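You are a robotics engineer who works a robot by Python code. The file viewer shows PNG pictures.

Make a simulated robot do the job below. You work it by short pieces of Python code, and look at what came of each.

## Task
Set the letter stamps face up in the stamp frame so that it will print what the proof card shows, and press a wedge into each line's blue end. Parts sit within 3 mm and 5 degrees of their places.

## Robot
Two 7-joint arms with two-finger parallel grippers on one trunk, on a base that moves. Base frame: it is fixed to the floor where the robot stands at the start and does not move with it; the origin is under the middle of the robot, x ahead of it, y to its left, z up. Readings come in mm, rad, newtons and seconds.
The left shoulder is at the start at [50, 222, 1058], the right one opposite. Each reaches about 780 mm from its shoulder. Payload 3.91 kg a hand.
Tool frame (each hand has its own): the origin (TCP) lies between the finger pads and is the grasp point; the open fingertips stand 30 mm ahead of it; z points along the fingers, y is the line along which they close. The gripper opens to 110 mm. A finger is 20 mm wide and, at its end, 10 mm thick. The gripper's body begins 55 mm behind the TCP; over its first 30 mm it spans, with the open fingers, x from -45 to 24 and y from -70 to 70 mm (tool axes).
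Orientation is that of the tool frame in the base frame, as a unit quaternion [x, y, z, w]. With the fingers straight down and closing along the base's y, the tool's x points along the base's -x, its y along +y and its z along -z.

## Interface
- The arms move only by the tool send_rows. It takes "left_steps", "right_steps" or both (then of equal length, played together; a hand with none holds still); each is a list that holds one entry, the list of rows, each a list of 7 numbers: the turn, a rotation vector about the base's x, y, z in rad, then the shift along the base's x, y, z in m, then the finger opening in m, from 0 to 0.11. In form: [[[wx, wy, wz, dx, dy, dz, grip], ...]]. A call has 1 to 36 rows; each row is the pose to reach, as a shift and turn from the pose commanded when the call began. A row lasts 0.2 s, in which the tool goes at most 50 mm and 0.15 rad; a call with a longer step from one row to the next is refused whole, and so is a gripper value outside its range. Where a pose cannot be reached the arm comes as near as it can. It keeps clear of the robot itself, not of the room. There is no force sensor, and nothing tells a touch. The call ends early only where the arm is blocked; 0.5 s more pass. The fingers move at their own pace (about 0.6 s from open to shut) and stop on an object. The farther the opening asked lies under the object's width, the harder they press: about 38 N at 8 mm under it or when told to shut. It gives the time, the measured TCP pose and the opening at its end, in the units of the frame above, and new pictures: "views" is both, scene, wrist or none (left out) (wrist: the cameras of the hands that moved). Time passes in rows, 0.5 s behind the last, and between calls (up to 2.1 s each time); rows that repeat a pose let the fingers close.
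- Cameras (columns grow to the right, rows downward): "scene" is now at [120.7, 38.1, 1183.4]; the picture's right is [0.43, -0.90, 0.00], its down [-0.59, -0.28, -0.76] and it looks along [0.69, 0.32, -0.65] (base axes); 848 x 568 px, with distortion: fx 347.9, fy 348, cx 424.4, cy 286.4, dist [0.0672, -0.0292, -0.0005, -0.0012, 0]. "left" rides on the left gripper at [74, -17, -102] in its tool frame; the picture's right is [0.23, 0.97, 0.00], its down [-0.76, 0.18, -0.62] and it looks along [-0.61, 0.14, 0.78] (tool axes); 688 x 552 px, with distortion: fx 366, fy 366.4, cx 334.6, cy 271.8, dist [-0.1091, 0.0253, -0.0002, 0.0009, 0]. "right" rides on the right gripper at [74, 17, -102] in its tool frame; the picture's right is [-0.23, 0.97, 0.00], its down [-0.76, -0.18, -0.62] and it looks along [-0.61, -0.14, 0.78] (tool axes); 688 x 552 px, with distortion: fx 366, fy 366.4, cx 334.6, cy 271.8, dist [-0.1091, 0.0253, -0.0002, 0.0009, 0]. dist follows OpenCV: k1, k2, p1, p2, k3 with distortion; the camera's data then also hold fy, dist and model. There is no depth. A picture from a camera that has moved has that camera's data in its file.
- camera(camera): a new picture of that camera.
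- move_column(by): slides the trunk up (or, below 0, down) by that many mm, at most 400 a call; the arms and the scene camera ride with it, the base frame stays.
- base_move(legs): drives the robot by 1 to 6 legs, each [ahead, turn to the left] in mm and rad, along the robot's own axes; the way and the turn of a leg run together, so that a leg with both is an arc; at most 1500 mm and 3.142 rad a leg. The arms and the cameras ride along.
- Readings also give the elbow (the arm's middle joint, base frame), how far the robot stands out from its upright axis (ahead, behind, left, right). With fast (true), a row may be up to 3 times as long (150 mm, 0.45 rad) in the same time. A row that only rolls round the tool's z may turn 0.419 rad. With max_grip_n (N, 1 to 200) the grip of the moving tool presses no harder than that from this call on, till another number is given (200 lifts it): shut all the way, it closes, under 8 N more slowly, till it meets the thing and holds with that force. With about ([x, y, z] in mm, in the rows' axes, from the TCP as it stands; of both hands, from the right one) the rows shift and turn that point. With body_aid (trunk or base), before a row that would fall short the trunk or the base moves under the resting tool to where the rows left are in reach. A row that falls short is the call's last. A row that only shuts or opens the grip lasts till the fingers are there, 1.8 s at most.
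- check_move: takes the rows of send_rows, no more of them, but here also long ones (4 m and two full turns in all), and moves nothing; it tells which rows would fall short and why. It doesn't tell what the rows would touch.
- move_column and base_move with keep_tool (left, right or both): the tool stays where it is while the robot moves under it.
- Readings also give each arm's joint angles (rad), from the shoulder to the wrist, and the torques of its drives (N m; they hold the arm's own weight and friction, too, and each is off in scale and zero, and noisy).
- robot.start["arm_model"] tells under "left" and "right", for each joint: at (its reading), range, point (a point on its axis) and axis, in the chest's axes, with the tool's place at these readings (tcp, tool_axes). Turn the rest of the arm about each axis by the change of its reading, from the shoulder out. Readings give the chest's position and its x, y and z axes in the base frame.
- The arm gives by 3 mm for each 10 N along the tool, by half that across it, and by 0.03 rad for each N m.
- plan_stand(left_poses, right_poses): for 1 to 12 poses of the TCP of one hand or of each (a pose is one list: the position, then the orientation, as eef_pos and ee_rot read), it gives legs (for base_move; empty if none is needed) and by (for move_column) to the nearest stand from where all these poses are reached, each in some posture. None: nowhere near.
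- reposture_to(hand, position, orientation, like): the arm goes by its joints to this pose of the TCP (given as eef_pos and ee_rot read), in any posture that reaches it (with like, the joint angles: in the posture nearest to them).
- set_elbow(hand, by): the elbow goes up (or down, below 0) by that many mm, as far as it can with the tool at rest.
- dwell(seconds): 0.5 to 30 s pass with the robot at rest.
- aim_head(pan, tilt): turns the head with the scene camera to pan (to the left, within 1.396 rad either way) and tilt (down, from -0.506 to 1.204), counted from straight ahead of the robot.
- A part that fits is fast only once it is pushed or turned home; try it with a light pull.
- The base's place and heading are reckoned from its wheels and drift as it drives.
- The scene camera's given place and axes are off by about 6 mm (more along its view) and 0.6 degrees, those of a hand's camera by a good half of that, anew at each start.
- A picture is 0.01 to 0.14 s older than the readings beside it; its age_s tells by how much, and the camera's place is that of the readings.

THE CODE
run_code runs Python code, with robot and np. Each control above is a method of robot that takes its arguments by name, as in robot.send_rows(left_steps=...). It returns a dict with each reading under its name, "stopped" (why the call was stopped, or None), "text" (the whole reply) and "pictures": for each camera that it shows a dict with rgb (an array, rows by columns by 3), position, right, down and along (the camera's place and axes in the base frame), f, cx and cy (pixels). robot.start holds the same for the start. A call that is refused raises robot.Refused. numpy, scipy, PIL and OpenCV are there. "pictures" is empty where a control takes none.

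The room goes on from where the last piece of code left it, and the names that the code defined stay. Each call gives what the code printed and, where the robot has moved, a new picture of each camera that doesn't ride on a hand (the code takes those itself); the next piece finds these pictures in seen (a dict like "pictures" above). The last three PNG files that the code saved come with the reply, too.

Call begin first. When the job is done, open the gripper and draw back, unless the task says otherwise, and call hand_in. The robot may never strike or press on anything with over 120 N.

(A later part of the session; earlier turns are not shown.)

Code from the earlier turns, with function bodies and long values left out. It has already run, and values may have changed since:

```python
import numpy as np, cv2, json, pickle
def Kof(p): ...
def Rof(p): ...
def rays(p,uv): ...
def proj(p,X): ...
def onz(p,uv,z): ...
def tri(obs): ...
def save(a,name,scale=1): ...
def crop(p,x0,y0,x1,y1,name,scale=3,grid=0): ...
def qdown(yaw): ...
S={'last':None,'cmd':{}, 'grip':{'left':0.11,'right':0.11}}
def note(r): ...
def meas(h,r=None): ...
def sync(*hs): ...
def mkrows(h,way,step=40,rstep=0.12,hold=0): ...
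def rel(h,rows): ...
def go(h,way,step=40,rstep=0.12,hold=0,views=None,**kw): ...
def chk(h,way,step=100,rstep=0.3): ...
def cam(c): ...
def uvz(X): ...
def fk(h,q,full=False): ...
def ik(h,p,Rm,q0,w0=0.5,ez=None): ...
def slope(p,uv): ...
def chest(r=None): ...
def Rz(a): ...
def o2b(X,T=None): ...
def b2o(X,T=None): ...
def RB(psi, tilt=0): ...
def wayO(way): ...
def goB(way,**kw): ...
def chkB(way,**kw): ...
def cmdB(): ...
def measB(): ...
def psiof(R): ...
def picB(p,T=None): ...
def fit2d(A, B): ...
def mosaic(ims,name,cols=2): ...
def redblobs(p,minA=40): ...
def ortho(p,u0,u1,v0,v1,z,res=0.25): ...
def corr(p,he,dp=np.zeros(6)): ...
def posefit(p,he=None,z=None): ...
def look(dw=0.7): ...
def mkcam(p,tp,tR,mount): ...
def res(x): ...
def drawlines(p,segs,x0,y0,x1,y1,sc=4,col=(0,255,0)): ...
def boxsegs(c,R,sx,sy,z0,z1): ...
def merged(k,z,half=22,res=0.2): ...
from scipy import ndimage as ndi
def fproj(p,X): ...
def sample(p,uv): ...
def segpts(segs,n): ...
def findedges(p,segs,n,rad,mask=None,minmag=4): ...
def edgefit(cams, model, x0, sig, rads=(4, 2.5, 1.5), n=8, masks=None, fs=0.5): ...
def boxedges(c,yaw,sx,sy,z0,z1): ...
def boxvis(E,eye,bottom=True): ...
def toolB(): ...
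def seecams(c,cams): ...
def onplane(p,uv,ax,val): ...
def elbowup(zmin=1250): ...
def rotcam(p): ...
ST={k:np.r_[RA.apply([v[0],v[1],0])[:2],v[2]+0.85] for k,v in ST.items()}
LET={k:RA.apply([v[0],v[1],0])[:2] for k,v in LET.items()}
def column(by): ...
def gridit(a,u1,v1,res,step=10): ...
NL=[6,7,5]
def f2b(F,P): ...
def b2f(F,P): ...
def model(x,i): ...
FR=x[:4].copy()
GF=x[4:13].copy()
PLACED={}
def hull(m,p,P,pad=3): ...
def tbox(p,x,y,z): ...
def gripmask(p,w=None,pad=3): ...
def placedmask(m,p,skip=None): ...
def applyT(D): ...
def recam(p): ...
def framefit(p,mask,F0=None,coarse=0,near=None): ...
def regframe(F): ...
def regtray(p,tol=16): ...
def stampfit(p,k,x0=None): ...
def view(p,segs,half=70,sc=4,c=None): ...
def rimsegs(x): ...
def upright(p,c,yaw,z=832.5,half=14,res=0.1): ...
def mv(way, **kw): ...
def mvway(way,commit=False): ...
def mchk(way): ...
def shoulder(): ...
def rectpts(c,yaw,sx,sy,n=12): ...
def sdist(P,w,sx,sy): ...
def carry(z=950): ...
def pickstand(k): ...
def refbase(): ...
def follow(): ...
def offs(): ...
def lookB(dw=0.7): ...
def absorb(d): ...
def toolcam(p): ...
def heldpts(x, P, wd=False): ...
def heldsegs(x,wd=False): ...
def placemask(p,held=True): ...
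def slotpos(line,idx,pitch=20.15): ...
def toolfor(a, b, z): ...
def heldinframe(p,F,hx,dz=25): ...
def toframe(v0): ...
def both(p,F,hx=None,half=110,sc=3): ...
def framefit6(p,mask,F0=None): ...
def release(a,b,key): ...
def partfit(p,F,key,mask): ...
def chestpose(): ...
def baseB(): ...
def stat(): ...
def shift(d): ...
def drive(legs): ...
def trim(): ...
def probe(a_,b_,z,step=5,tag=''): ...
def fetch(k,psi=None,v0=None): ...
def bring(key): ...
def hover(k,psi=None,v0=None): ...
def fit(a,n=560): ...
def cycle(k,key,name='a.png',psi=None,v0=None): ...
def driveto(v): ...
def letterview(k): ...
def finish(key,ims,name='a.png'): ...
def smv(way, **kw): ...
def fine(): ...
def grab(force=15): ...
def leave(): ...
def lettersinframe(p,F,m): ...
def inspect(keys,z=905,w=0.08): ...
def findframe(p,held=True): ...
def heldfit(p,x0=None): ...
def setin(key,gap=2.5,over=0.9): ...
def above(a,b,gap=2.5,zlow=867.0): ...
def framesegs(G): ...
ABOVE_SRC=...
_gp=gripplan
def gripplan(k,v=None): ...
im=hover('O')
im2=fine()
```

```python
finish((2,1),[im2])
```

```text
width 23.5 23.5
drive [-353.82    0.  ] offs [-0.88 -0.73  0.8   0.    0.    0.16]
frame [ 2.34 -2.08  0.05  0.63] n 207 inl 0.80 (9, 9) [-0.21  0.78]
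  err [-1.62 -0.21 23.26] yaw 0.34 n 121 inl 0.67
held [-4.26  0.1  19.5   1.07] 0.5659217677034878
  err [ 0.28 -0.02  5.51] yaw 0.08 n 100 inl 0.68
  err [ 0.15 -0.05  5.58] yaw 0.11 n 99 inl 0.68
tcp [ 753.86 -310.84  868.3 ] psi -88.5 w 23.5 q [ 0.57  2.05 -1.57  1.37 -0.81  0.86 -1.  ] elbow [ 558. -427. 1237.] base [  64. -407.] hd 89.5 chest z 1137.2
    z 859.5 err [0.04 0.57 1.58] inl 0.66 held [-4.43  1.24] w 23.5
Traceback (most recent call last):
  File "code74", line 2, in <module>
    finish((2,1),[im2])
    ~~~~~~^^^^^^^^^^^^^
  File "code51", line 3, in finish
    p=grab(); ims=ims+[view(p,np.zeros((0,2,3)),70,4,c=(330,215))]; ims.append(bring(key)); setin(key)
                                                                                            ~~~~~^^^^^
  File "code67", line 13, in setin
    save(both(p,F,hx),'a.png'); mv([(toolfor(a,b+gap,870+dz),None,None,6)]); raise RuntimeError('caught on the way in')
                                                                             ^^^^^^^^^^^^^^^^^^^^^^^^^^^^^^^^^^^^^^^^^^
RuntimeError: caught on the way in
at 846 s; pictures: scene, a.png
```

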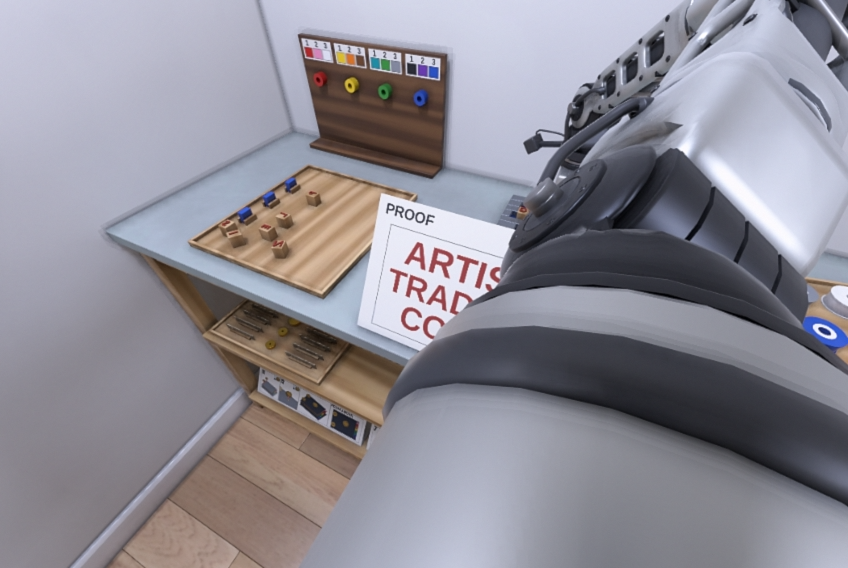

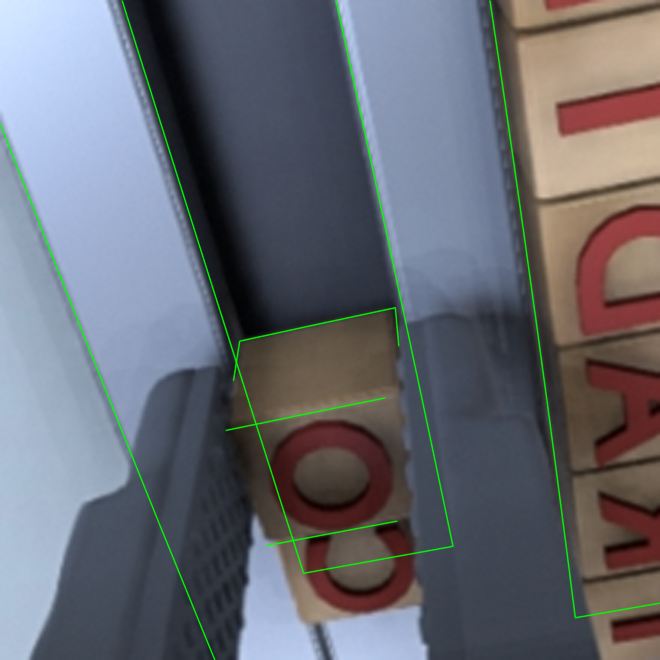

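```python
def setin(key,gap=2.5,over=0.9):
    a,b=slotpos(*key); dz=S['hx'][2]-20.5; bias=np.clip(S['e'][2]-(867-S['hx'][2]-25-FR[3]),0,2)
    for z,lim in ((860.5,1.3),(853.8,2.6)):
        p,F,e,hx=probe(a,b+gap,z+dz,4); print('     reading z offset %.1f'%offs()[2])
        if e[2]-bias>lim or not -1<hx[0]-S['hx'][0]<1.6:
            save(both(p,F,hx),'a.png'); mv([(toolfor(a,b+gap,870+dz),None,None,6)]); raise RuntimeError('caught on the way in')
    up=max(e[2]-bias,0)+(0.8 if e[2]-bias>0.7 else 0)
    mv([(toolfor(a,b+gap,853.8+dz+up),None),(toolfor(a,b-over,853.8+dz+up),None,None,1.5)],hold=1)
    p,F,e,hx=probe(a,b-over*0.6,852.0+dz+up,2,'seat')
    release(a,b,key)
a,b=slotpos(2,1); im=above(a,b); setin((2,1)); mosaic([fit(im),fit(inspect([(2,0),(2,1)]))],'a.png')
```

```text
frame [-0.44 -0.41 -0.42  0.05] n 184 inl 0.79 (9, 9) [-0.32  0.88]
  err [-0.79  0.1  23.31] yaw 0.36 n 126 inl 0.72
held [-4.29  0.1  19.5   1.15] 0.5085763093612781
  err [1.01 0.19 5.49] yaw 0.61 n 108 inl 0.66
  err [-0.01 -0.34  5.92] yaw 0.59 n 99 inl 0.67
    z 859.5 err [ 0.07  0.1  -1.01] inl 0.94 held [-4.47  1.44] w 23.5
     reading z offset 0.9
    z 852.8 err [-0.05 -0.28 -1.18] inl 1.00 held [-4.01 -0.54] w 23.5
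     reading z offset 1.6
   seat z 851.0 err [ 0.06  1.06 -0.27] inl 1.00 held [-3.94  0.11] w 23.5
C (2, 0) off nominal [-0.03 -0.83] yaw 0.1 letter [ 0.03 -0.63]
O (2, 1) off nominal [ 0.22 -1.26] yaw 0.4 letter [ 0.47 -1.24]
at 864 s; pictures: scene, a.png
```

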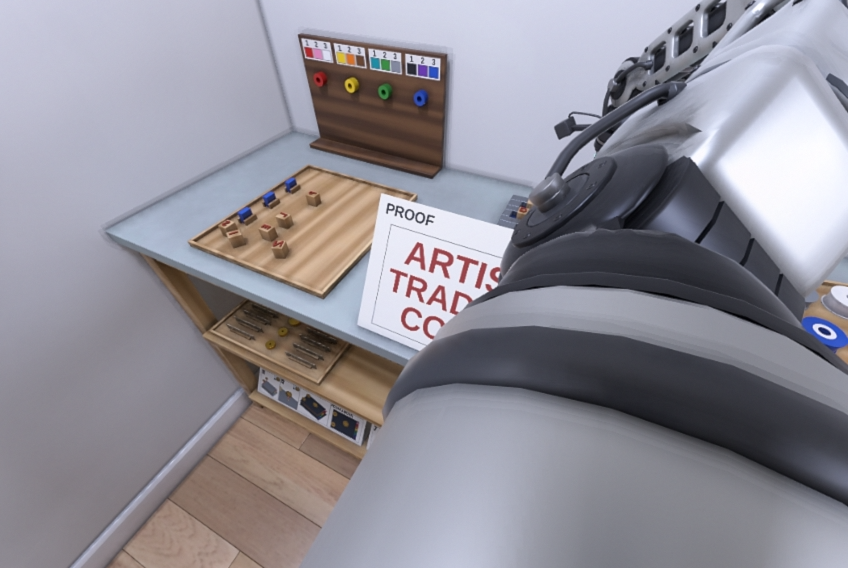

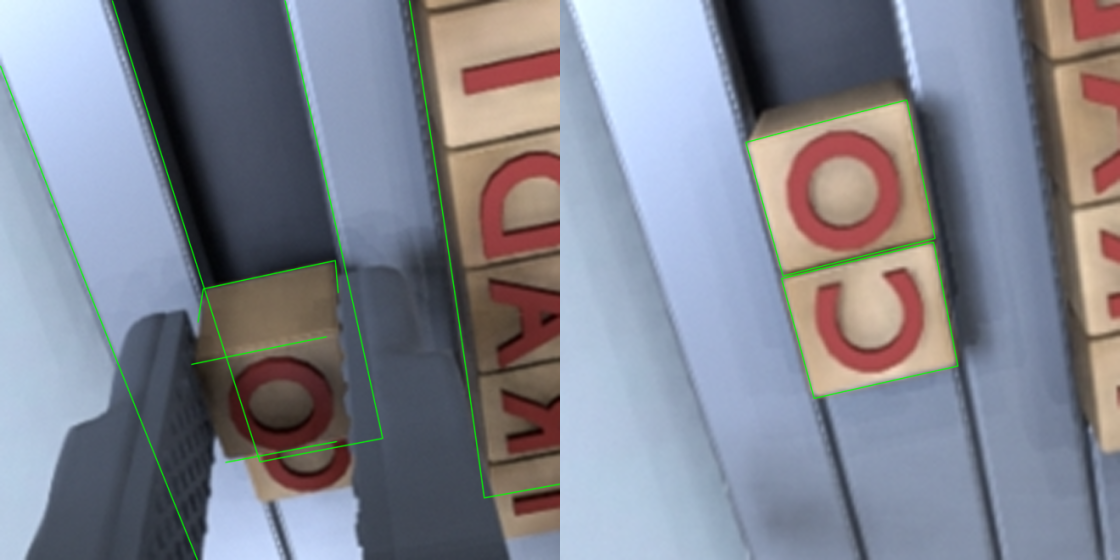

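```python
_ff=framefit
def framefit(p,mask,F0=None,coarse=0,near=None):
    if coarse: return _ff(p,mask,F0,coarse)
    F0=np.array(FR if F0 is None else F0,float)
    R=[_ff(p,mask,F0+[0,0,0,dz]) for dz in (0,1.5,-1.5)]
    return max(R,key=lambda r:r[1]['inl']-0.1*r[1]['med']-0.02*np.linalg.norm((r[0]-F0)[[0,1,3]]))
cycle('I1',(2,2))
```

```text
===== I1 (2, 2)
drive [304.49   0.  ] offs [-0.24 -0.22  1.4   0.16  0.02  0.18]
reg (array([0.  , 7.84, 0.33]), 3, array([ 8.4 , -0.84]), 0.0966671276976865)
I1 seen off by [ 0.67 -0.22  0.99] {'n': 58, 'of': 60, 'med': 0.15470099177102747, 'inl': 0.8793103448275862}
plan [474.64 244.53] 34 0.0 2.0 5.0
tcp [472.08 243.49 892.6 ] psi -121.7 w 33.9 q [-0.51  2.31 -0.16  1.98 -1.06  0.68  0.85] elbow [ 515.   58. 1300.] base [  71. -104.] hd 89.9 chest z 1136.0
width 23.3 23.3
drive [   0.     -0.02 -286.85    0.  ] offs [ 0.86  1.68 -0.8  -0.    0.    0.04]
frame [ 5.97 -2.76  0.    0.01] n 230 inl 0.79 (9, 9) [-0.14  0.65]
  err [ 0.14 -0.1  23.24] yaw 0.23 n 114 inl 0.71
held [-2.42  0.1  19.5   0.23] 0.18623037203014964
  err [ 0.16 -0.42  4.22] yaw 0.11 n 97 inl 0.78
tcp [ 755.56 -290.78  867.5 ] psi -88.7 w 23.3 q [ 0.63  2.02 -1.55  1.35 -0.87  0.9  -0.96] elbow [ 554. -413. 1228.] base [  58. -390.] hd 88.7 chest z 1134.9
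    z 859.5 err [ 0.05 -0.8  -0.71] inl 0.87 held [-2.52  0.2 ] w 23.3
     reading z offset 1.2
    z 852.8 err [-0.15 -0.7  -1.34] inl 0.89 held [-2.53  0.18] w 23.3
     reading z offset 1.4
   seat z 851.0 err [-0.04  0.09 -0.55] inl 1.00 held [-2.46  0.28] w 23.3
C (2, 0) off nominal [-0.41 -0.15] yaw -0.2 letter [-0.37 -0.08]
O (2, 1) off nominal [-0.11 -0.21] yaw -0.6 letter [ 0.03 -0.27]
I1 (2, 2) off nominal [-0.07 -0.07] yaw -0.1 letter [ 0.19 -0.22]
at 901 s; pictures: scene, a.png
```

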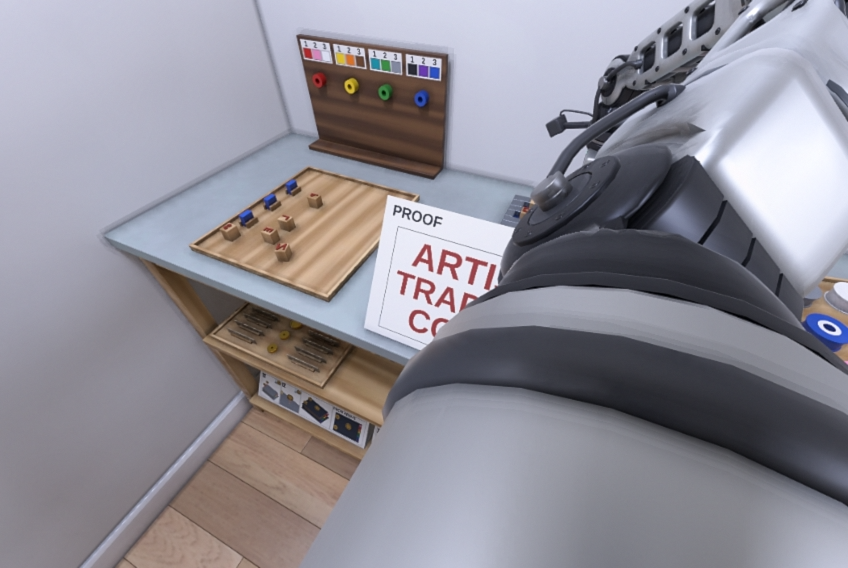

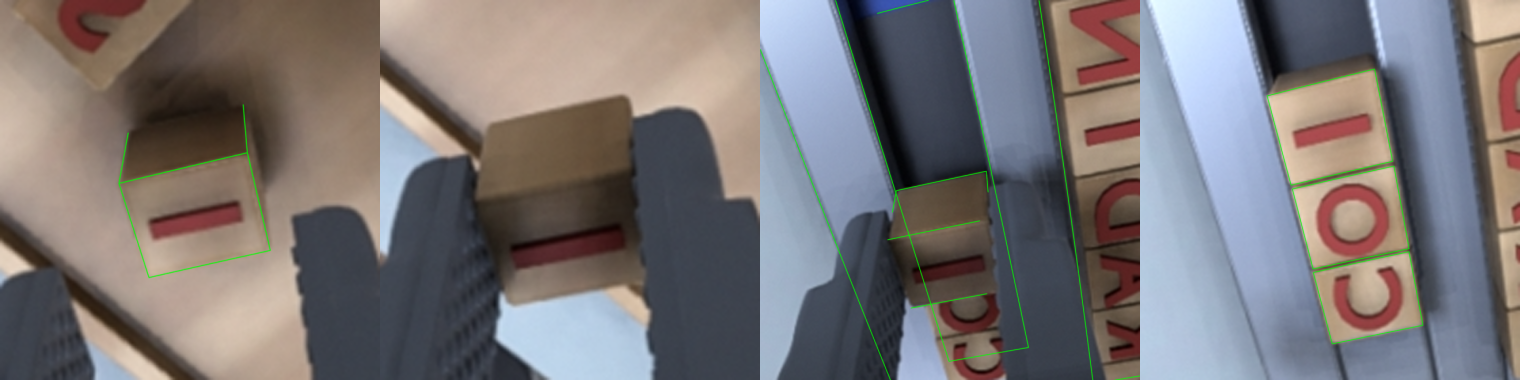

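```python
cycle('N1',(2,3))
```

```text
===== N1 (2, 3)
drive [189.56   0.  ] offs [0.7  0.79 0.6  0.04 0.25 0.09]
reg (array([0.01, 5.15, 3.61]), 4, array([ 6.83, -1.31]), 0.127527420917306)
N1 seen off by [ 1.81 -0.57 -2.56] {'n': 53, 'of': 60, 'med': 0.5883080285763056, 'inl': 0.5283018867924528}
Traceback (most recent call last):
  File "code77", line 2, in <module>
    cycle('N1',(2,3))
    ~~~~~^^^^^^^^^^^^
  File "code48", line 10, in cycle
    ims=fetch(k,psi,v0); ims.append(bring(key)); setin(key)
RuntimeError: doubtful fit
at 912 s; pictures: scene, a.png
```

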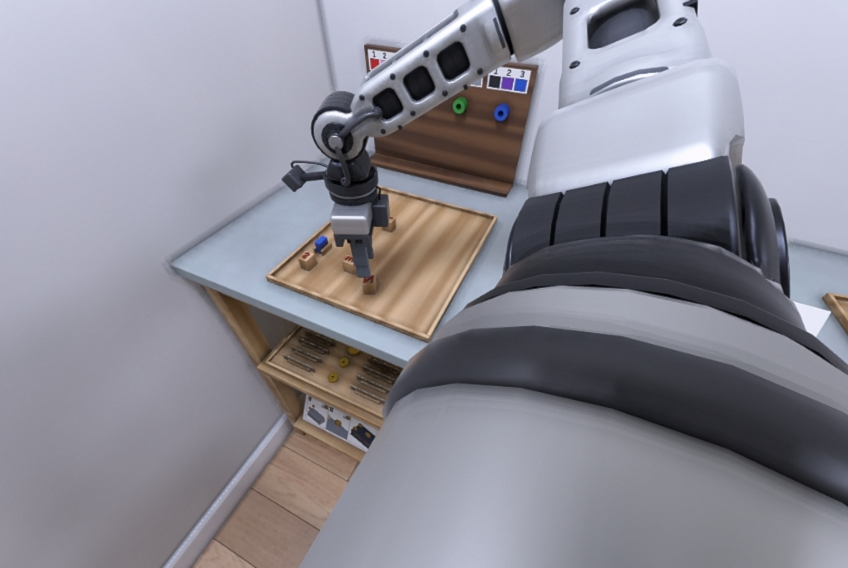

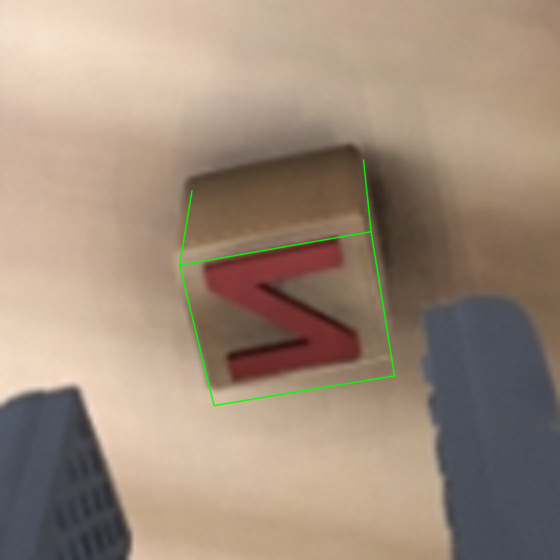

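```python
def blueblobs(p,minA=80):
    a=p['rgb'].astype(float); m=(a[...,2]>1.7*a[...,0])&(a[...,2]>60)
    lab,n=ndi.label(ndi.binary_opening(m)); out=[]
    for i in range(1,n+1):
        ys,xs=np.nonzero(lab==i)
        if len(ys)>=minA: out.append(np.c_[xs,ys])
    return out
_sf=stampfit
def stampfit(p,k,x0=None):
    if x0 is None and k[0]!='W':
        C=[onz(p,b_,832.5).mean(0)[:2]-LET[k] for b_ in redblobs(p,80)]; C=[c for c in C if np.linalg.norm(c)<6]
        x0=ST[k]+np.r_[C[0],0] if C else ST[k]
    x0=ST[k] if x0 is None else x0; xd=np.array([-np.sin(np.radians(x0[2])),np.cos(np.radians(x0[2])),0])
    R=[_sf(p,k,x0+xd*d) for d in (0,1,-1,2)]
    return max(R,key=lambda r:r[1]['inl']-0.3*r[1]['med']-0.02*np.linalg.norm((r[0]-x0)[:2]))
print(stampfit(lookB(),'N1')[0]-ST['N1'])
im=hover('N1',v0=baseB()[1]); finish((2,3),[im])
```

```text
[ 1.06  1.91 -1.47]
reg (array([ 0.  , -0.32, -0.82]), 4, array([-0.16, -1.32]), 0.22363331409740422)
N1 seen off by [ 0.21  1.26 -2.74] {'n': 58, 'of': 60, 'med': 0.5656903824273752, 'inl': 0.603448275862069}
plan [485.71 147.21] 34 0.0 2.0 5.0
tcp [485.84 146.24 892.7 ] psi -65.6 w 34.3 q [-0.5   1.95  0.08  1.94 -1.39  1.05 -0.02] elbow [ 571.  -91. 1228.] base [  66. -199.] hd 88.3 chest z 1135.7
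width 23.1 23.1
drive [-173.02    0.  ] offs [ 0.02  0.51  0.3   0.14  0.18 -0.26]
frame [ 2.98 -5.26 -0.32 -0.26] n 199 inl 0.80 (9, 9) [-0.19  0.71]
  err [-0.15 -0.12 23.41] yaw -0.17 n 131 inl 0.78
held [-2.72  0.1  19.5   1.57] 0.3894004452722427
  err [ 0.13 -0.99  3.52] yaw -0.74 n 115 inl 0.83
tcp [ 752.72 -272.77  867.9 ] psi -88.6 w 23.1 q [ 0.58  2.02 -1.52  1.35 -0.85  0.89 -0.97] elbow [ 558. -396. 1231.] base [  58. -374.] hd 88.6 chest z 1136.5
    z 859.5 err [-0.21  0.53  1.49] inl 0.89 held [-2.19 -0.08] w 23.1
     reading z offset 1.0
Traceback (most recent call last):
  File "code78", line 18, in <module>
    im=hover('N1',v0=baseB()[1]); finish((2,3),[im])
                                  ~~~~~~^^^^^^^^^^^^
  File "code51", line 3, in finish
    p=grab(); ims=ims+[view(p,np.zeros((0,2,3)),70,4,c=(330,215))]; ims.append(bring(key)); setin(key)
                                                                                            ~~~~~^^^^^
  File "code75", line 7, in setin
    save(both(p,F,hx),'a.png'); mv([(toolfor(a,b+gap,870+dz),None,None,6)]); raise RuntimeError('caught on the way in')
                                                                             ^^^^^^^^^^^^^^^^^^^^^^^^^^^^^^^^^^^^^^^^^^
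RuntimeError: caught on the way in
at 934 s; pictures: scene, a.png
```

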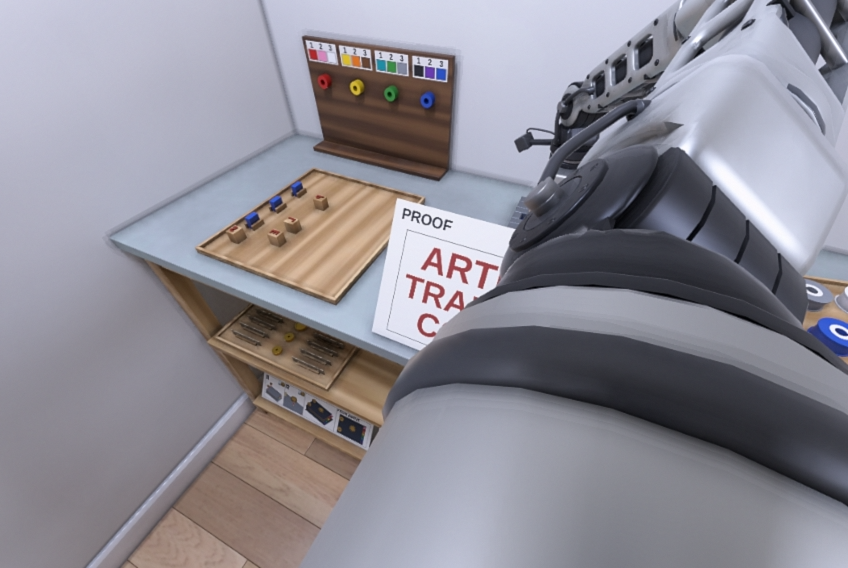

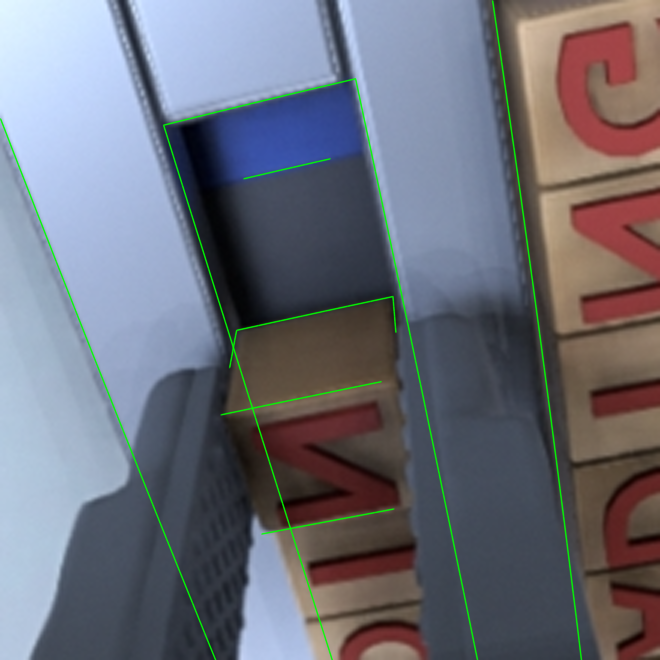

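```python
def setin(key,gap=2.5,over=0.9):
    a,b=slotpos(*key); dz=S['hx'][2]-20.5; o0=offs()[2]
    for z,lim in ((858.5,3.0),(853.8,3.5)):
        p,F,e,hx=probe(a,b+gap,z+dz,4); print('     reading z offset %.1f (hover %.1f)'%(offs()[2],o0))
        if e[2]>lim or offs()[2]-o0>3.5 or not -1<hx[0]-S['hx'][0]<1.6:
            save(both(p,F,hx),'a.png'); mv([(toolfor(a,b+gap,870+dz),None,None,6)]); raise RuntimeError('caught on the way in')
    mv([(toolfor(a,b-over,853.8+dz),None,None,1.5)],hold=1)
    p,F,e,hx=probe(a,b-over*0.6,851.6+dz,2,'seat')
    release(a,b,key)
a,b=slotpos(2,3); im=above(a,b); setin((2,3)); mosaic([fit(im),fit(inspect([(2,1),(2,2),(2,3)]))],'a.png')
```

```text
frame [ 0.25 -0.71 -0.31 -0.99] n 178 inl 0.80 (9, 9) [-0.17  0.36]
  err [-0.09  0.48 22.26] yaw 0.33 n 127 inl 0.80
held [-2.81  0.1  19.5   1.65] 0.2167995517352615
  err [ 0.4  -0.15  4.58] yaw 0.00 n 125 inl 0.86
  err [ 0.07 -0.1   4.28] yaw -0.25 n 111 inl 0.77
    z 857.5 err [-0.25  1.    0.12] inl 0.86 held [-2.43 -0.14] w 23.1
     reading z offset -0.6 (hover -1.5)
    z 852.8 err [-0.07  0.12  0.84] inl 0.84 held [-2.39  0.26] w 23.1
     reading z offset -0.5 (hover -1.5)
   seat z 850.6 err [0.18 0.24 0.41] inl 0.84 held [-4.12  5.57] w 23.1
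O (2, 1) off nominal [-0.29 -0.31] yaw -0.5 letter [ 0.01 -0.34]
I1 (2, 2) off nominal [-0.17  0.02] yaw 0.7 letter [ 0.04 -0.32]
N1 (2, 3) off nominal [-0.06 -0.26] yaw 0.0 letter [ 0.1  -0.41]
at 951 s; pictures: scene, a.png
```

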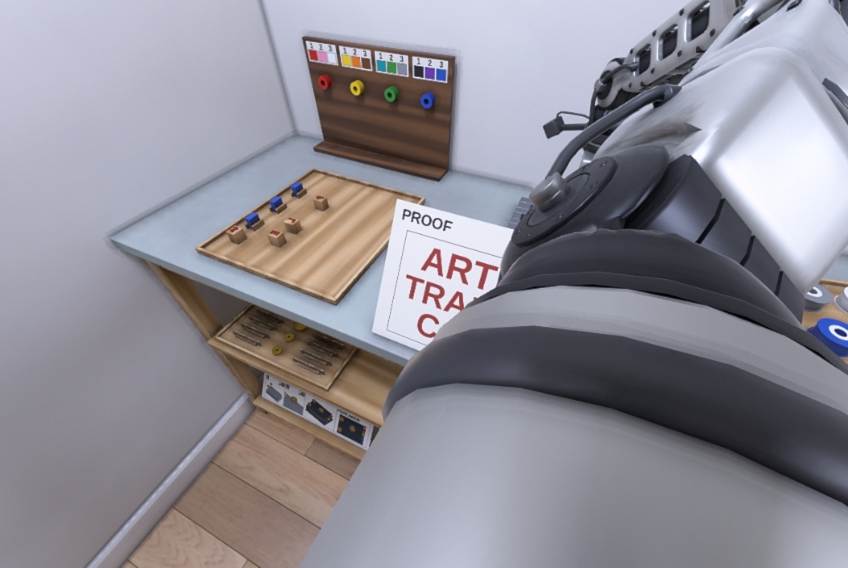

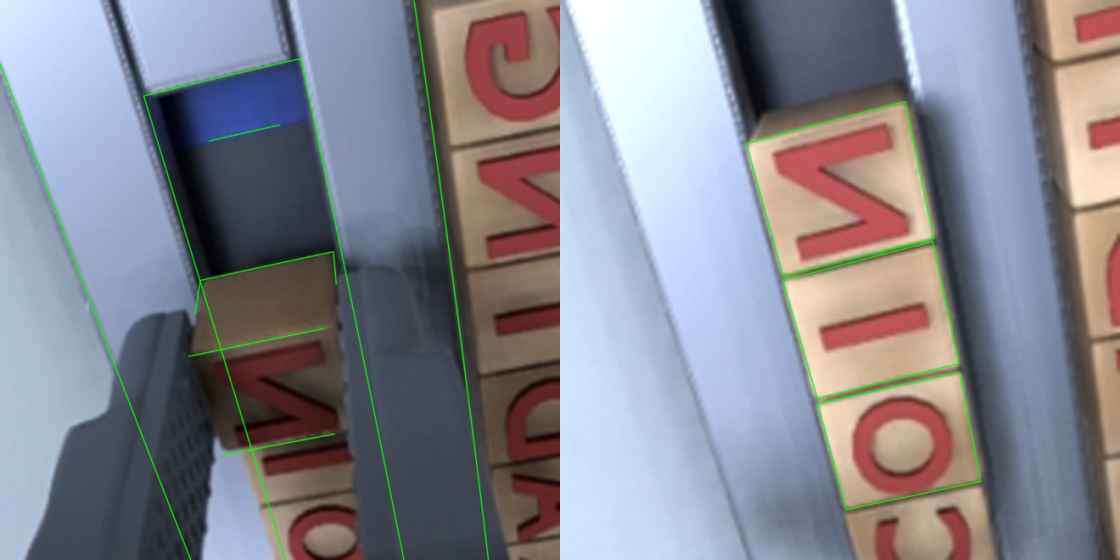

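```python
leave(); im=hover('S1',psi=88.4,v0=-120); save(letterview('S1'),'a.png'); stat()
```

```text
drive [256.71   0.  ] offs [-0.42 -0.38  0.1   0.09 -0.07 -0.21]
reg (array([0.01, 6.29, 3.17]), 3, array([ 7.89, -0.82]), 0.22417350127557492)
S1 seen off by [-0.38  0.1   1.07] {'n': 57, 'of': 60, 'med': 0.29043901045072507, 'inl': 0.8596491228070176}
plan [490.16 277.51] 34 0.0 2.0 5.0
tcp [488.51 277.44 893.3 ] psi 88.0 w 34.1 q [ 2.    1.29 -2.28  1.75 -1.51  1.26 -2.72] elbow [ 577.   17. 1167.] base [  68. -116.] hd 88.6 chest z 1139.7
top width 8.84 bottom width 9.32 areas 21078 22036
tcp [489.71 277.59 893.8 ] psi 88.8 w 34.1 q [ 1.88  1.31 -2.13  1.75 -1.54  1.3  -2.73] elbow [ 580.   11. 1161.] base [  69. -116.] hd 88.6 chest z 1139.7
at 970 s; pictures: scene, a.png
```

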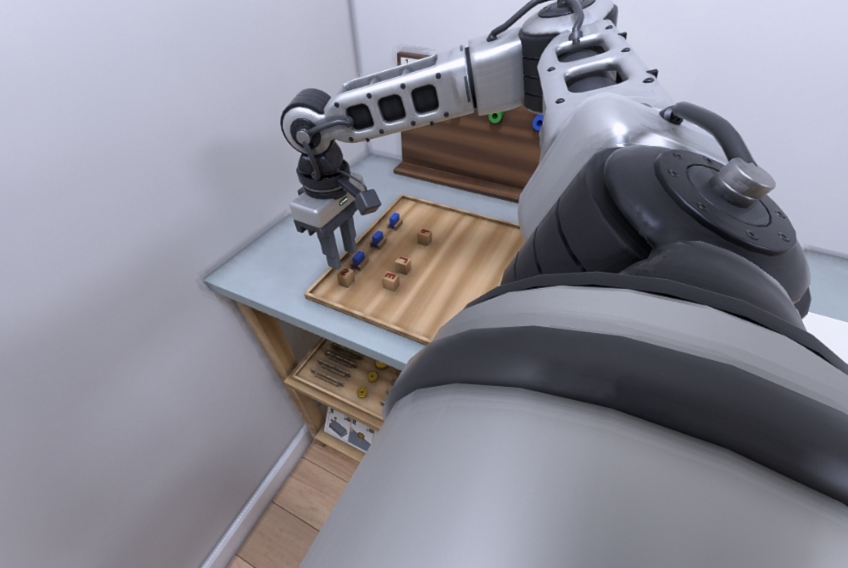

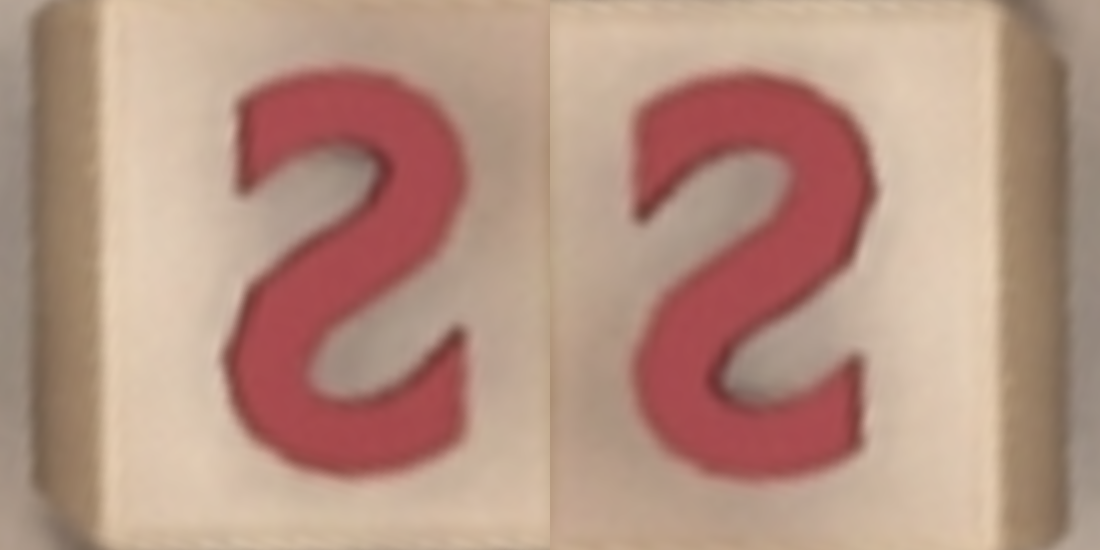

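```python
im=hover('S1',psi=88.4,v0=baseB()[1]); p=grab(); ims=[im,view(p,np.zeros((0,2,3)),70,4,c=(330,215))]
p0=toolB()[0]; smv([([p0[0],p0[1],950],None),([600,230,950],0)]); stat(); elbowup(1240); stat()
smv([([700,100,950],-60),(carry(),-90)]); stat(); elbowup(1240); stat(); mosaic(ims,'a.png')
```

```text
reg (array([ 0.  , -0.98,  2.16]), 4, array([-0.16,  0.1 ]), 0.17745348780228049)
S1 seen off by [-0.22  0.04  0.56] {'n': 57, 'of': 60, 'med': 0.3512080580285619, 'inl': 0.8947368421052632}
plan [490.16 277.51] 34 0.0 2.0 5.0
tcp [489.29 277.39 894.7 ] psi 88.3 w 34.4 q [ 2.11  1.26 -2.4   1.76 -1.47  1.23 -2.73] elbow [ 570.   18. 1176.] base [  65. -115.] hd 88.4 chest z 1137.2
width 23.1 23.1
tcp [598.9  228.68 948.3 ] psi -0.2 w 23.1 q [ 1.9   1.57 -1.9   1.64 -1.57  1.57 -1.53] elbow [ 588.  -60. 1139.] base [  67. -114.] hd 88.4 chest z 1139.6
tcp [598.44 229.88 949.4 ] psi 0.1 w 23.1 q [ 1.9   1.57 -1.9   1.64 -1.57  1.57 -1.53] elbow [ 589.  -59. 1141.] base [  67. -114.] hd 88.4 chest z 1139.6
tcp [738.85  28.07 951.5 ] psi -90.0 w 23.1 q [ 1.9   2.05 -1.69  1.47 -1.74  1.74 -0.61] elbow [ 559. -194. 1098.] base [  67. -114.] hd 88.4 chest z 1139.6
tcp [738.7   29.59 952.4 ] psi -89.7 w 23.1 q [ 0.53  2.14 -1.24  1.48 -0.94  1.08 -0.77] elbow [ 546. -147. 1267.] base [  67. -115.] hd 88.4 chest z 1138.1
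at 990 s; pictures: scene, a.png
```

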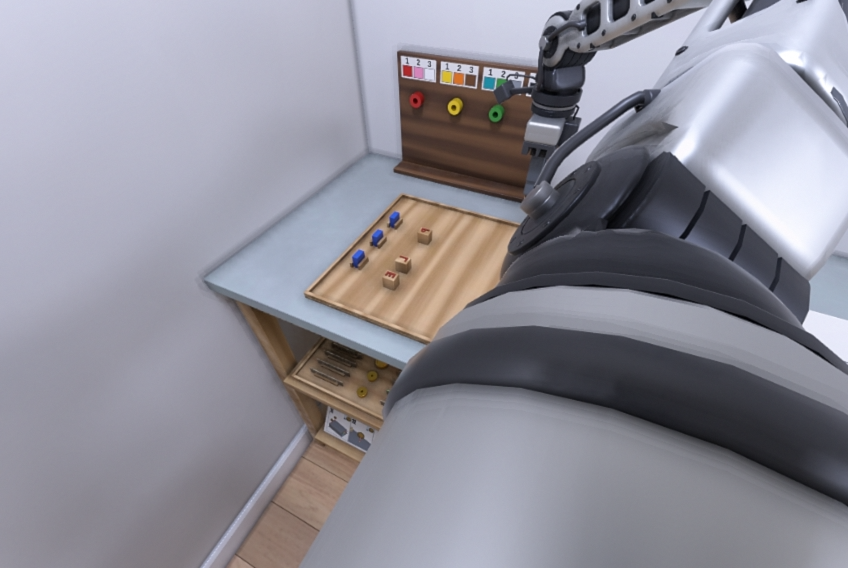

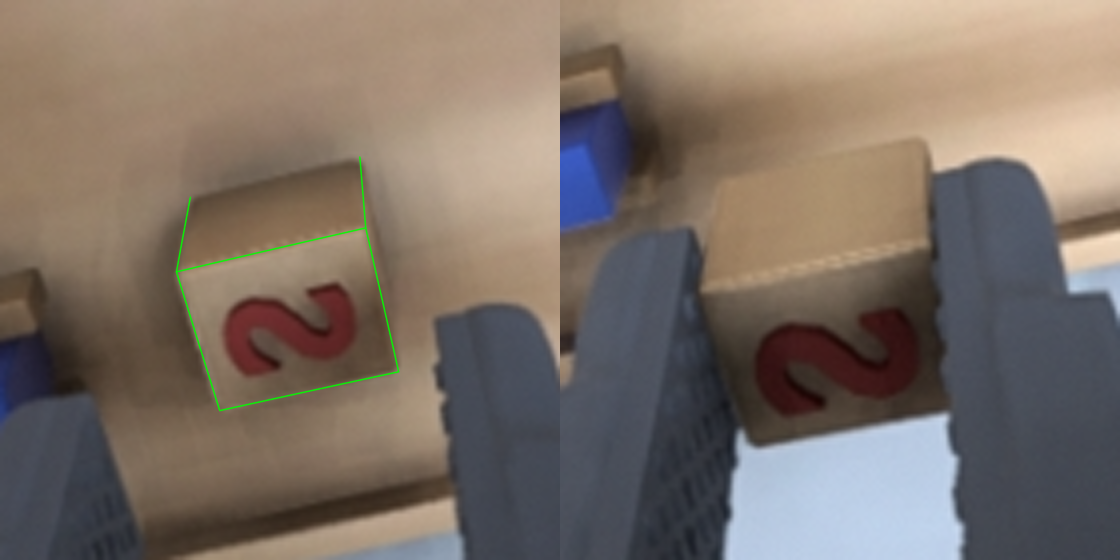

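```python
im=bring((2,4)); setin((2,4)); mosaic([fit(im),fit(inspect([(2,2),(2,3),(2,4)]))],'a.png')
P=f2b(FR,[0,-8,0]); smv([([P[0],P[1],965],-90+FR[2],0.11)]); p=lookB(); F,info=findframe(p,False); print(F-FR,info)
save(upright(p,F[:2],F[2],F[3]+14.5,105,0.2),'b.png')
C=lettersinframe(p,F,gripmask(p))
for k in PLACED:
    d=C-slotpos(*k); print(PLACED[k][0],d[np.linalg.norm(d,axis=1).argmin()],end='; ')
```

```text
drive [   0.      0.02 -235.86    0.  ] offs [-1.6  -1.91  0.9  -0.19  0.13  0.03]
frame [ 4.17 -1.13 -0.46 -0.6 ] n 195 inl 0.83 (9, 9) [-0.17  0.7 ]
  err [ 0.02  0.84 23.  ] yaw 0.16 n 121 inl 0.69
held [-2.83  0.1  19.5   1.93] 0.2501751337959371
  err [0.14 0.82 5.7 ] yaw 0.22 n 89 inl 0.78
tcp [ 752.42 -251.26  868.9 ] psi -88.5 w 23.1 q [ 0.66  2.05 -1.6   1.38 -0.88  0.88 -0.95] elbow [ 560. -375. 1234.] base [  65. -352.] hd 90.1 chest z 1138.8
    z 857.5 err [-0.14  1.37  1.54] inl 0.92 held [-2.26  0.14] w 23.1
     reading z offset 0.6 (hover 1.9)
    z 852.8 err [-0.24  1.41  1.54] inl 0.93 held [-2.24  0.21] w 23.1
     reading z offset 1.4 (hover 1.9)
   seat z 850.6 err [-0.01  1.03  3.04] inl 0.98 held [-2.18  0.59] w 23.1
I1 (2, 2) off nominal [-0.17  0.31] yaw -0.0 letter [ 0.03 -0.51]
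N1 (2, 3) off nominal [-0.09  0.57] yaw 0.1 letter [ 0.03 -0.5 ]
S1 (2, 4) off nominal [ 0.04 -0.34] yaw -0.0 letter [ 0.24 -0.64]
[-0.87 -0.46  0.1  -0.66] {'n': 116, 'of': 470, 'med': 0.1552273673061751, 'inl': 0.9482758620689655, 'letters': (18, 18), 'vs letters': array([0.13, 0.32])}
A2 [-0.54 -0.5 ]; R2 [-0.53 -1.51]; T3 [-0.46 -0.33]; I3 [-0.44 -0.52]; S2 [ 0.17 -0.77]; T2 [ 0.08 -0.66]; T1 [-0.21 -0.62]; R1 [-0.27 -1.7 ]; A1 [-0.55 -0.25]; D [-0.33 -0.76]; I2 [-0.09 -0.53]; N2 [-0.02 -0.59]; G [ 0.14 -0.62]; C [-0.75 -0.16]; O [-0.38 -0.27]; I1 [-0.39 -0.23]; N1 [-0.29 -0.3 ]; S1 [-0.01 -0.37];
at 1011 s; pictures: scene, a.png, b.png
```

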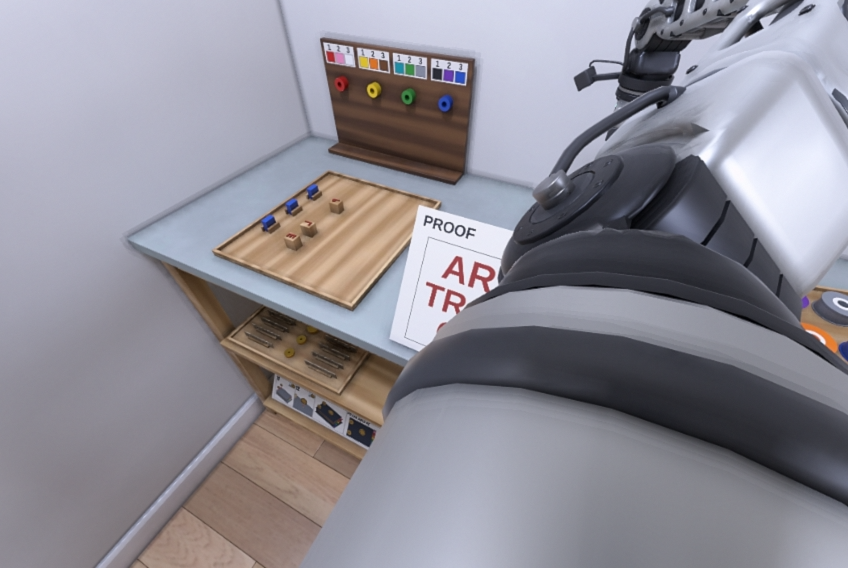

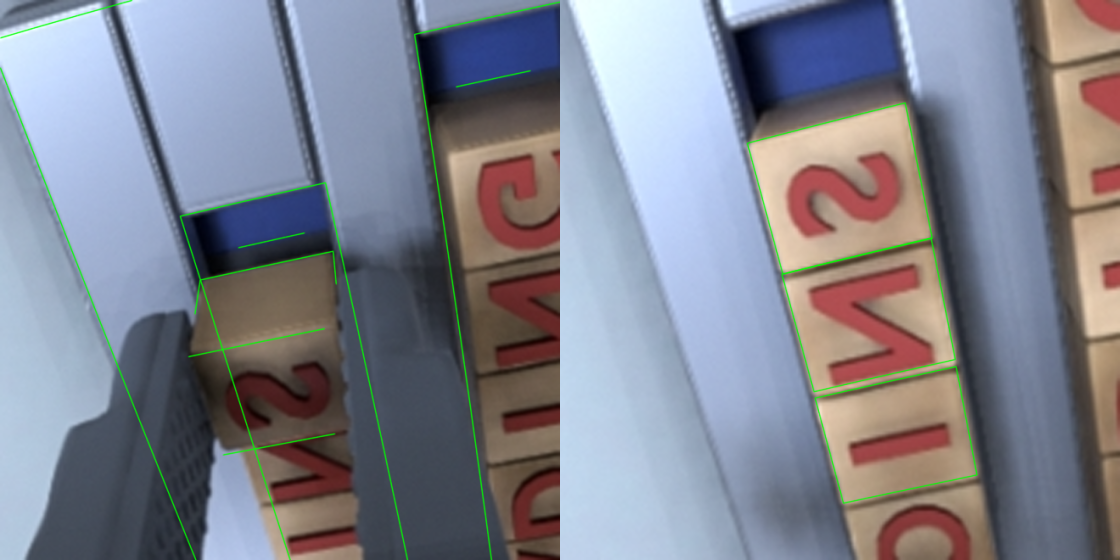

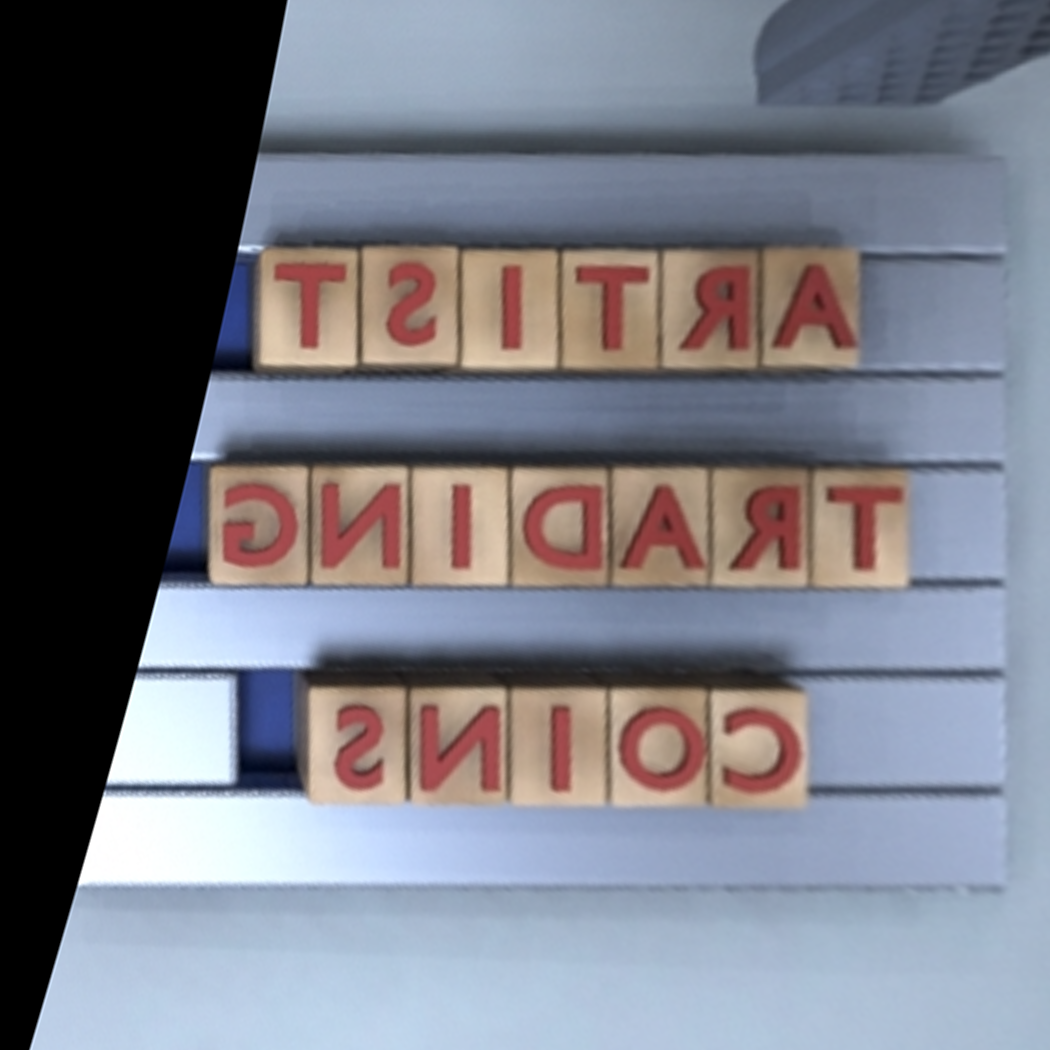

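```python
pickle.dump({'FR':FR,'GF':GF,'PLACED':PLACED,'ST':ST},open('state.pkl','wb'))
S['hz']=19.0
leave(); im=hover('W3',v0=50); im2=fine(); p=grab(25); hx,i2=heldfit(p); print(hx,i2)
h=heldsegs(hx,True); mosaic([im,im2,view(S['pre'],np.zeros((0,2,3)),70,4,c=(330,215)),view(toolcam(p),h,70,4,c=(330,215))],'a.png')
```

```text
drive [403.5   0. ] offs [ 0.67 -0.24  0.1   0.16  0.02 -0.04]
reg (array([ 0.  ,  9.21, -1.34]), 1, array([ 9.21, -1.34]), 0.0)
W3 seen off by [ 0.94  0.75 -1.37] {'n': 60, 'of': 60, 'med': 0.3830071647160611, 'inl': 0.8}
plan [679.36 289.54] 34 0.0 5.0 5.0
tcp [678.89 287.64 892.6 ] psi -89.4 w 34.1 q [ 0.31  2.01 -1.02  1.63 -1.09  0.93 -0.41] elbow [ 570.   79. 1247.] base [71. 53.] hd 89.8 chest z 1137.3
  fine [ 0.23 -0.24 -1.67] along closing line 0.23 0.6779661016949152 34.1
width 23.1 23.1
[-4.66  0.1  19.   -0.2 ] {'n': 24, 'of': 24, 'med': 0.12861246432078483, 'inl': 1.0}
at 1027 s; pictures: scene, a.png
```

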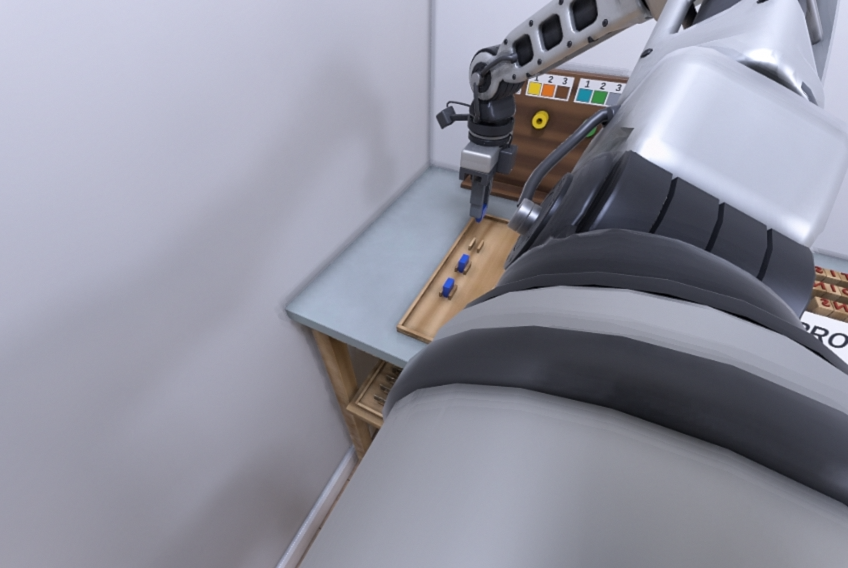

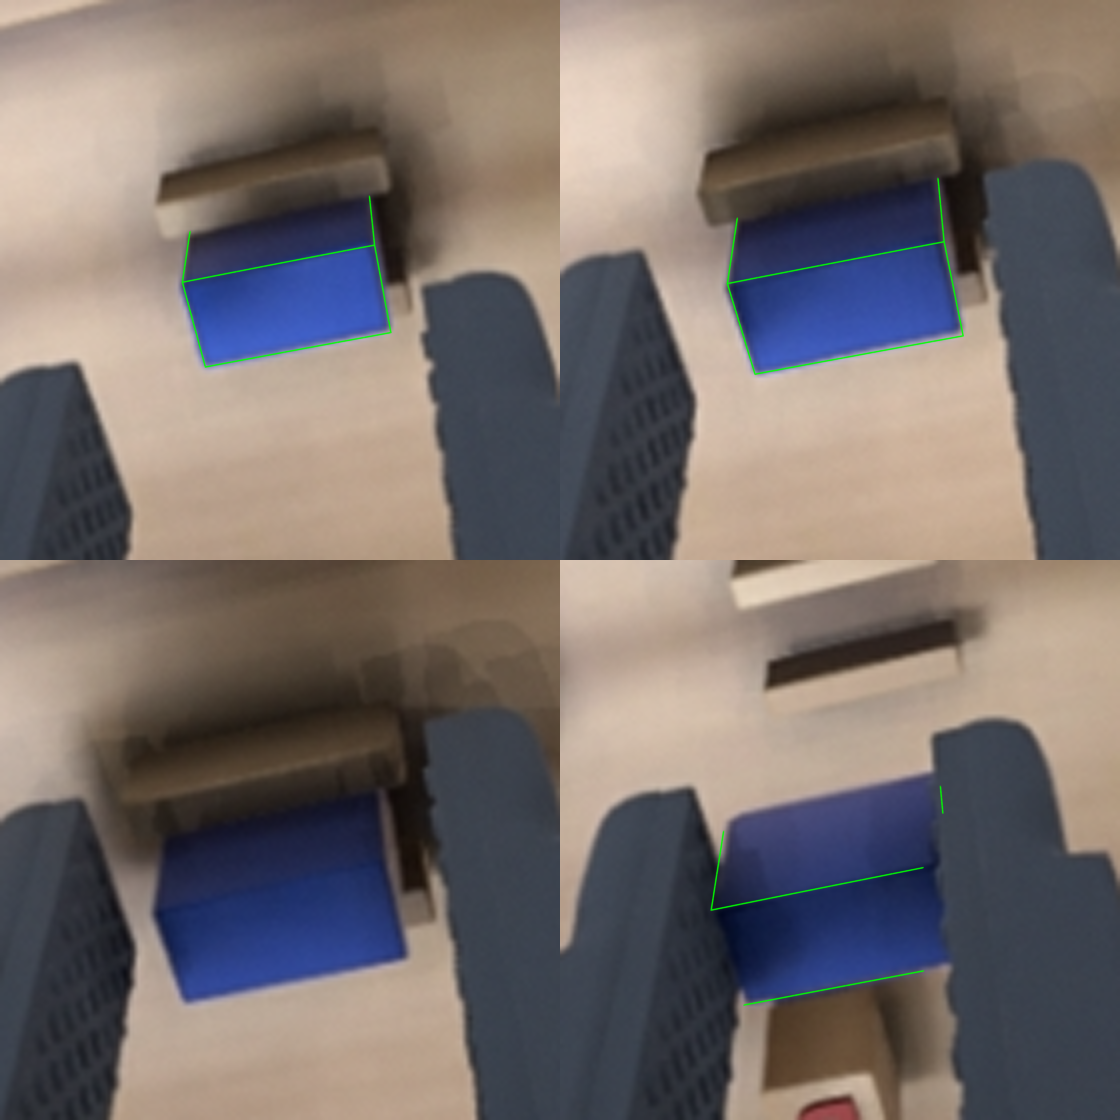

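```python
def wedgepos(line):
    h=(NL[line]*GF[3]+GF[2])/2; return np.array([(1-line)*GF[1],h-6.9])
ABOVE_SRC=ABOVE_SRC.replace("abs(e[1])<1.3","abs(e[1])<(0.5 if wd else 1.3)").replace("(.7 if it==0 else .4)","(.7 if it==0 or wd else .4)"); exec(ABOVE_SRC)
a,b=wedgepos(0); toframe(FR[1]+b-95); im=above(a,b,gap=0); stat(); save(im,'a.png'); crop(cam('right'),250,130,410,290,'b.png',5)
```

```text
drive [-376.56    0.  ] offs [-0.17 -0.52 -0.6   0.07  0.09 -0.1 ]
frame [ 1.88  0.26  0.53 -0.16] n 145 inl 0.81 (9, 9) [0.42 0.78]
  err [-0.69 -0.33 21.45] yaw -0.13 n 93 inl 0.83
held [-4.6  0.1 19.   0.1] 0.10632642529137058
  err [ 0.44 -0.5   3.1 ] yaw -0.12 n 87 inl 0.77
  err [-0.13 -0.08  3.11] yaw -0.13 n 87 inl 0.77
tcp [ 841.08 -224.98  867.2 ] psi -89.0 w 23.1 q [ 0.71  1.75 -1.65  0.71 -0.71  1.14 -1.27] elbow [ 583. -296. 1164.] base [  63. -317.] hd 89.4 chest z 1136.4
at 1040 s; pictures: scene, a.png, b.png
```

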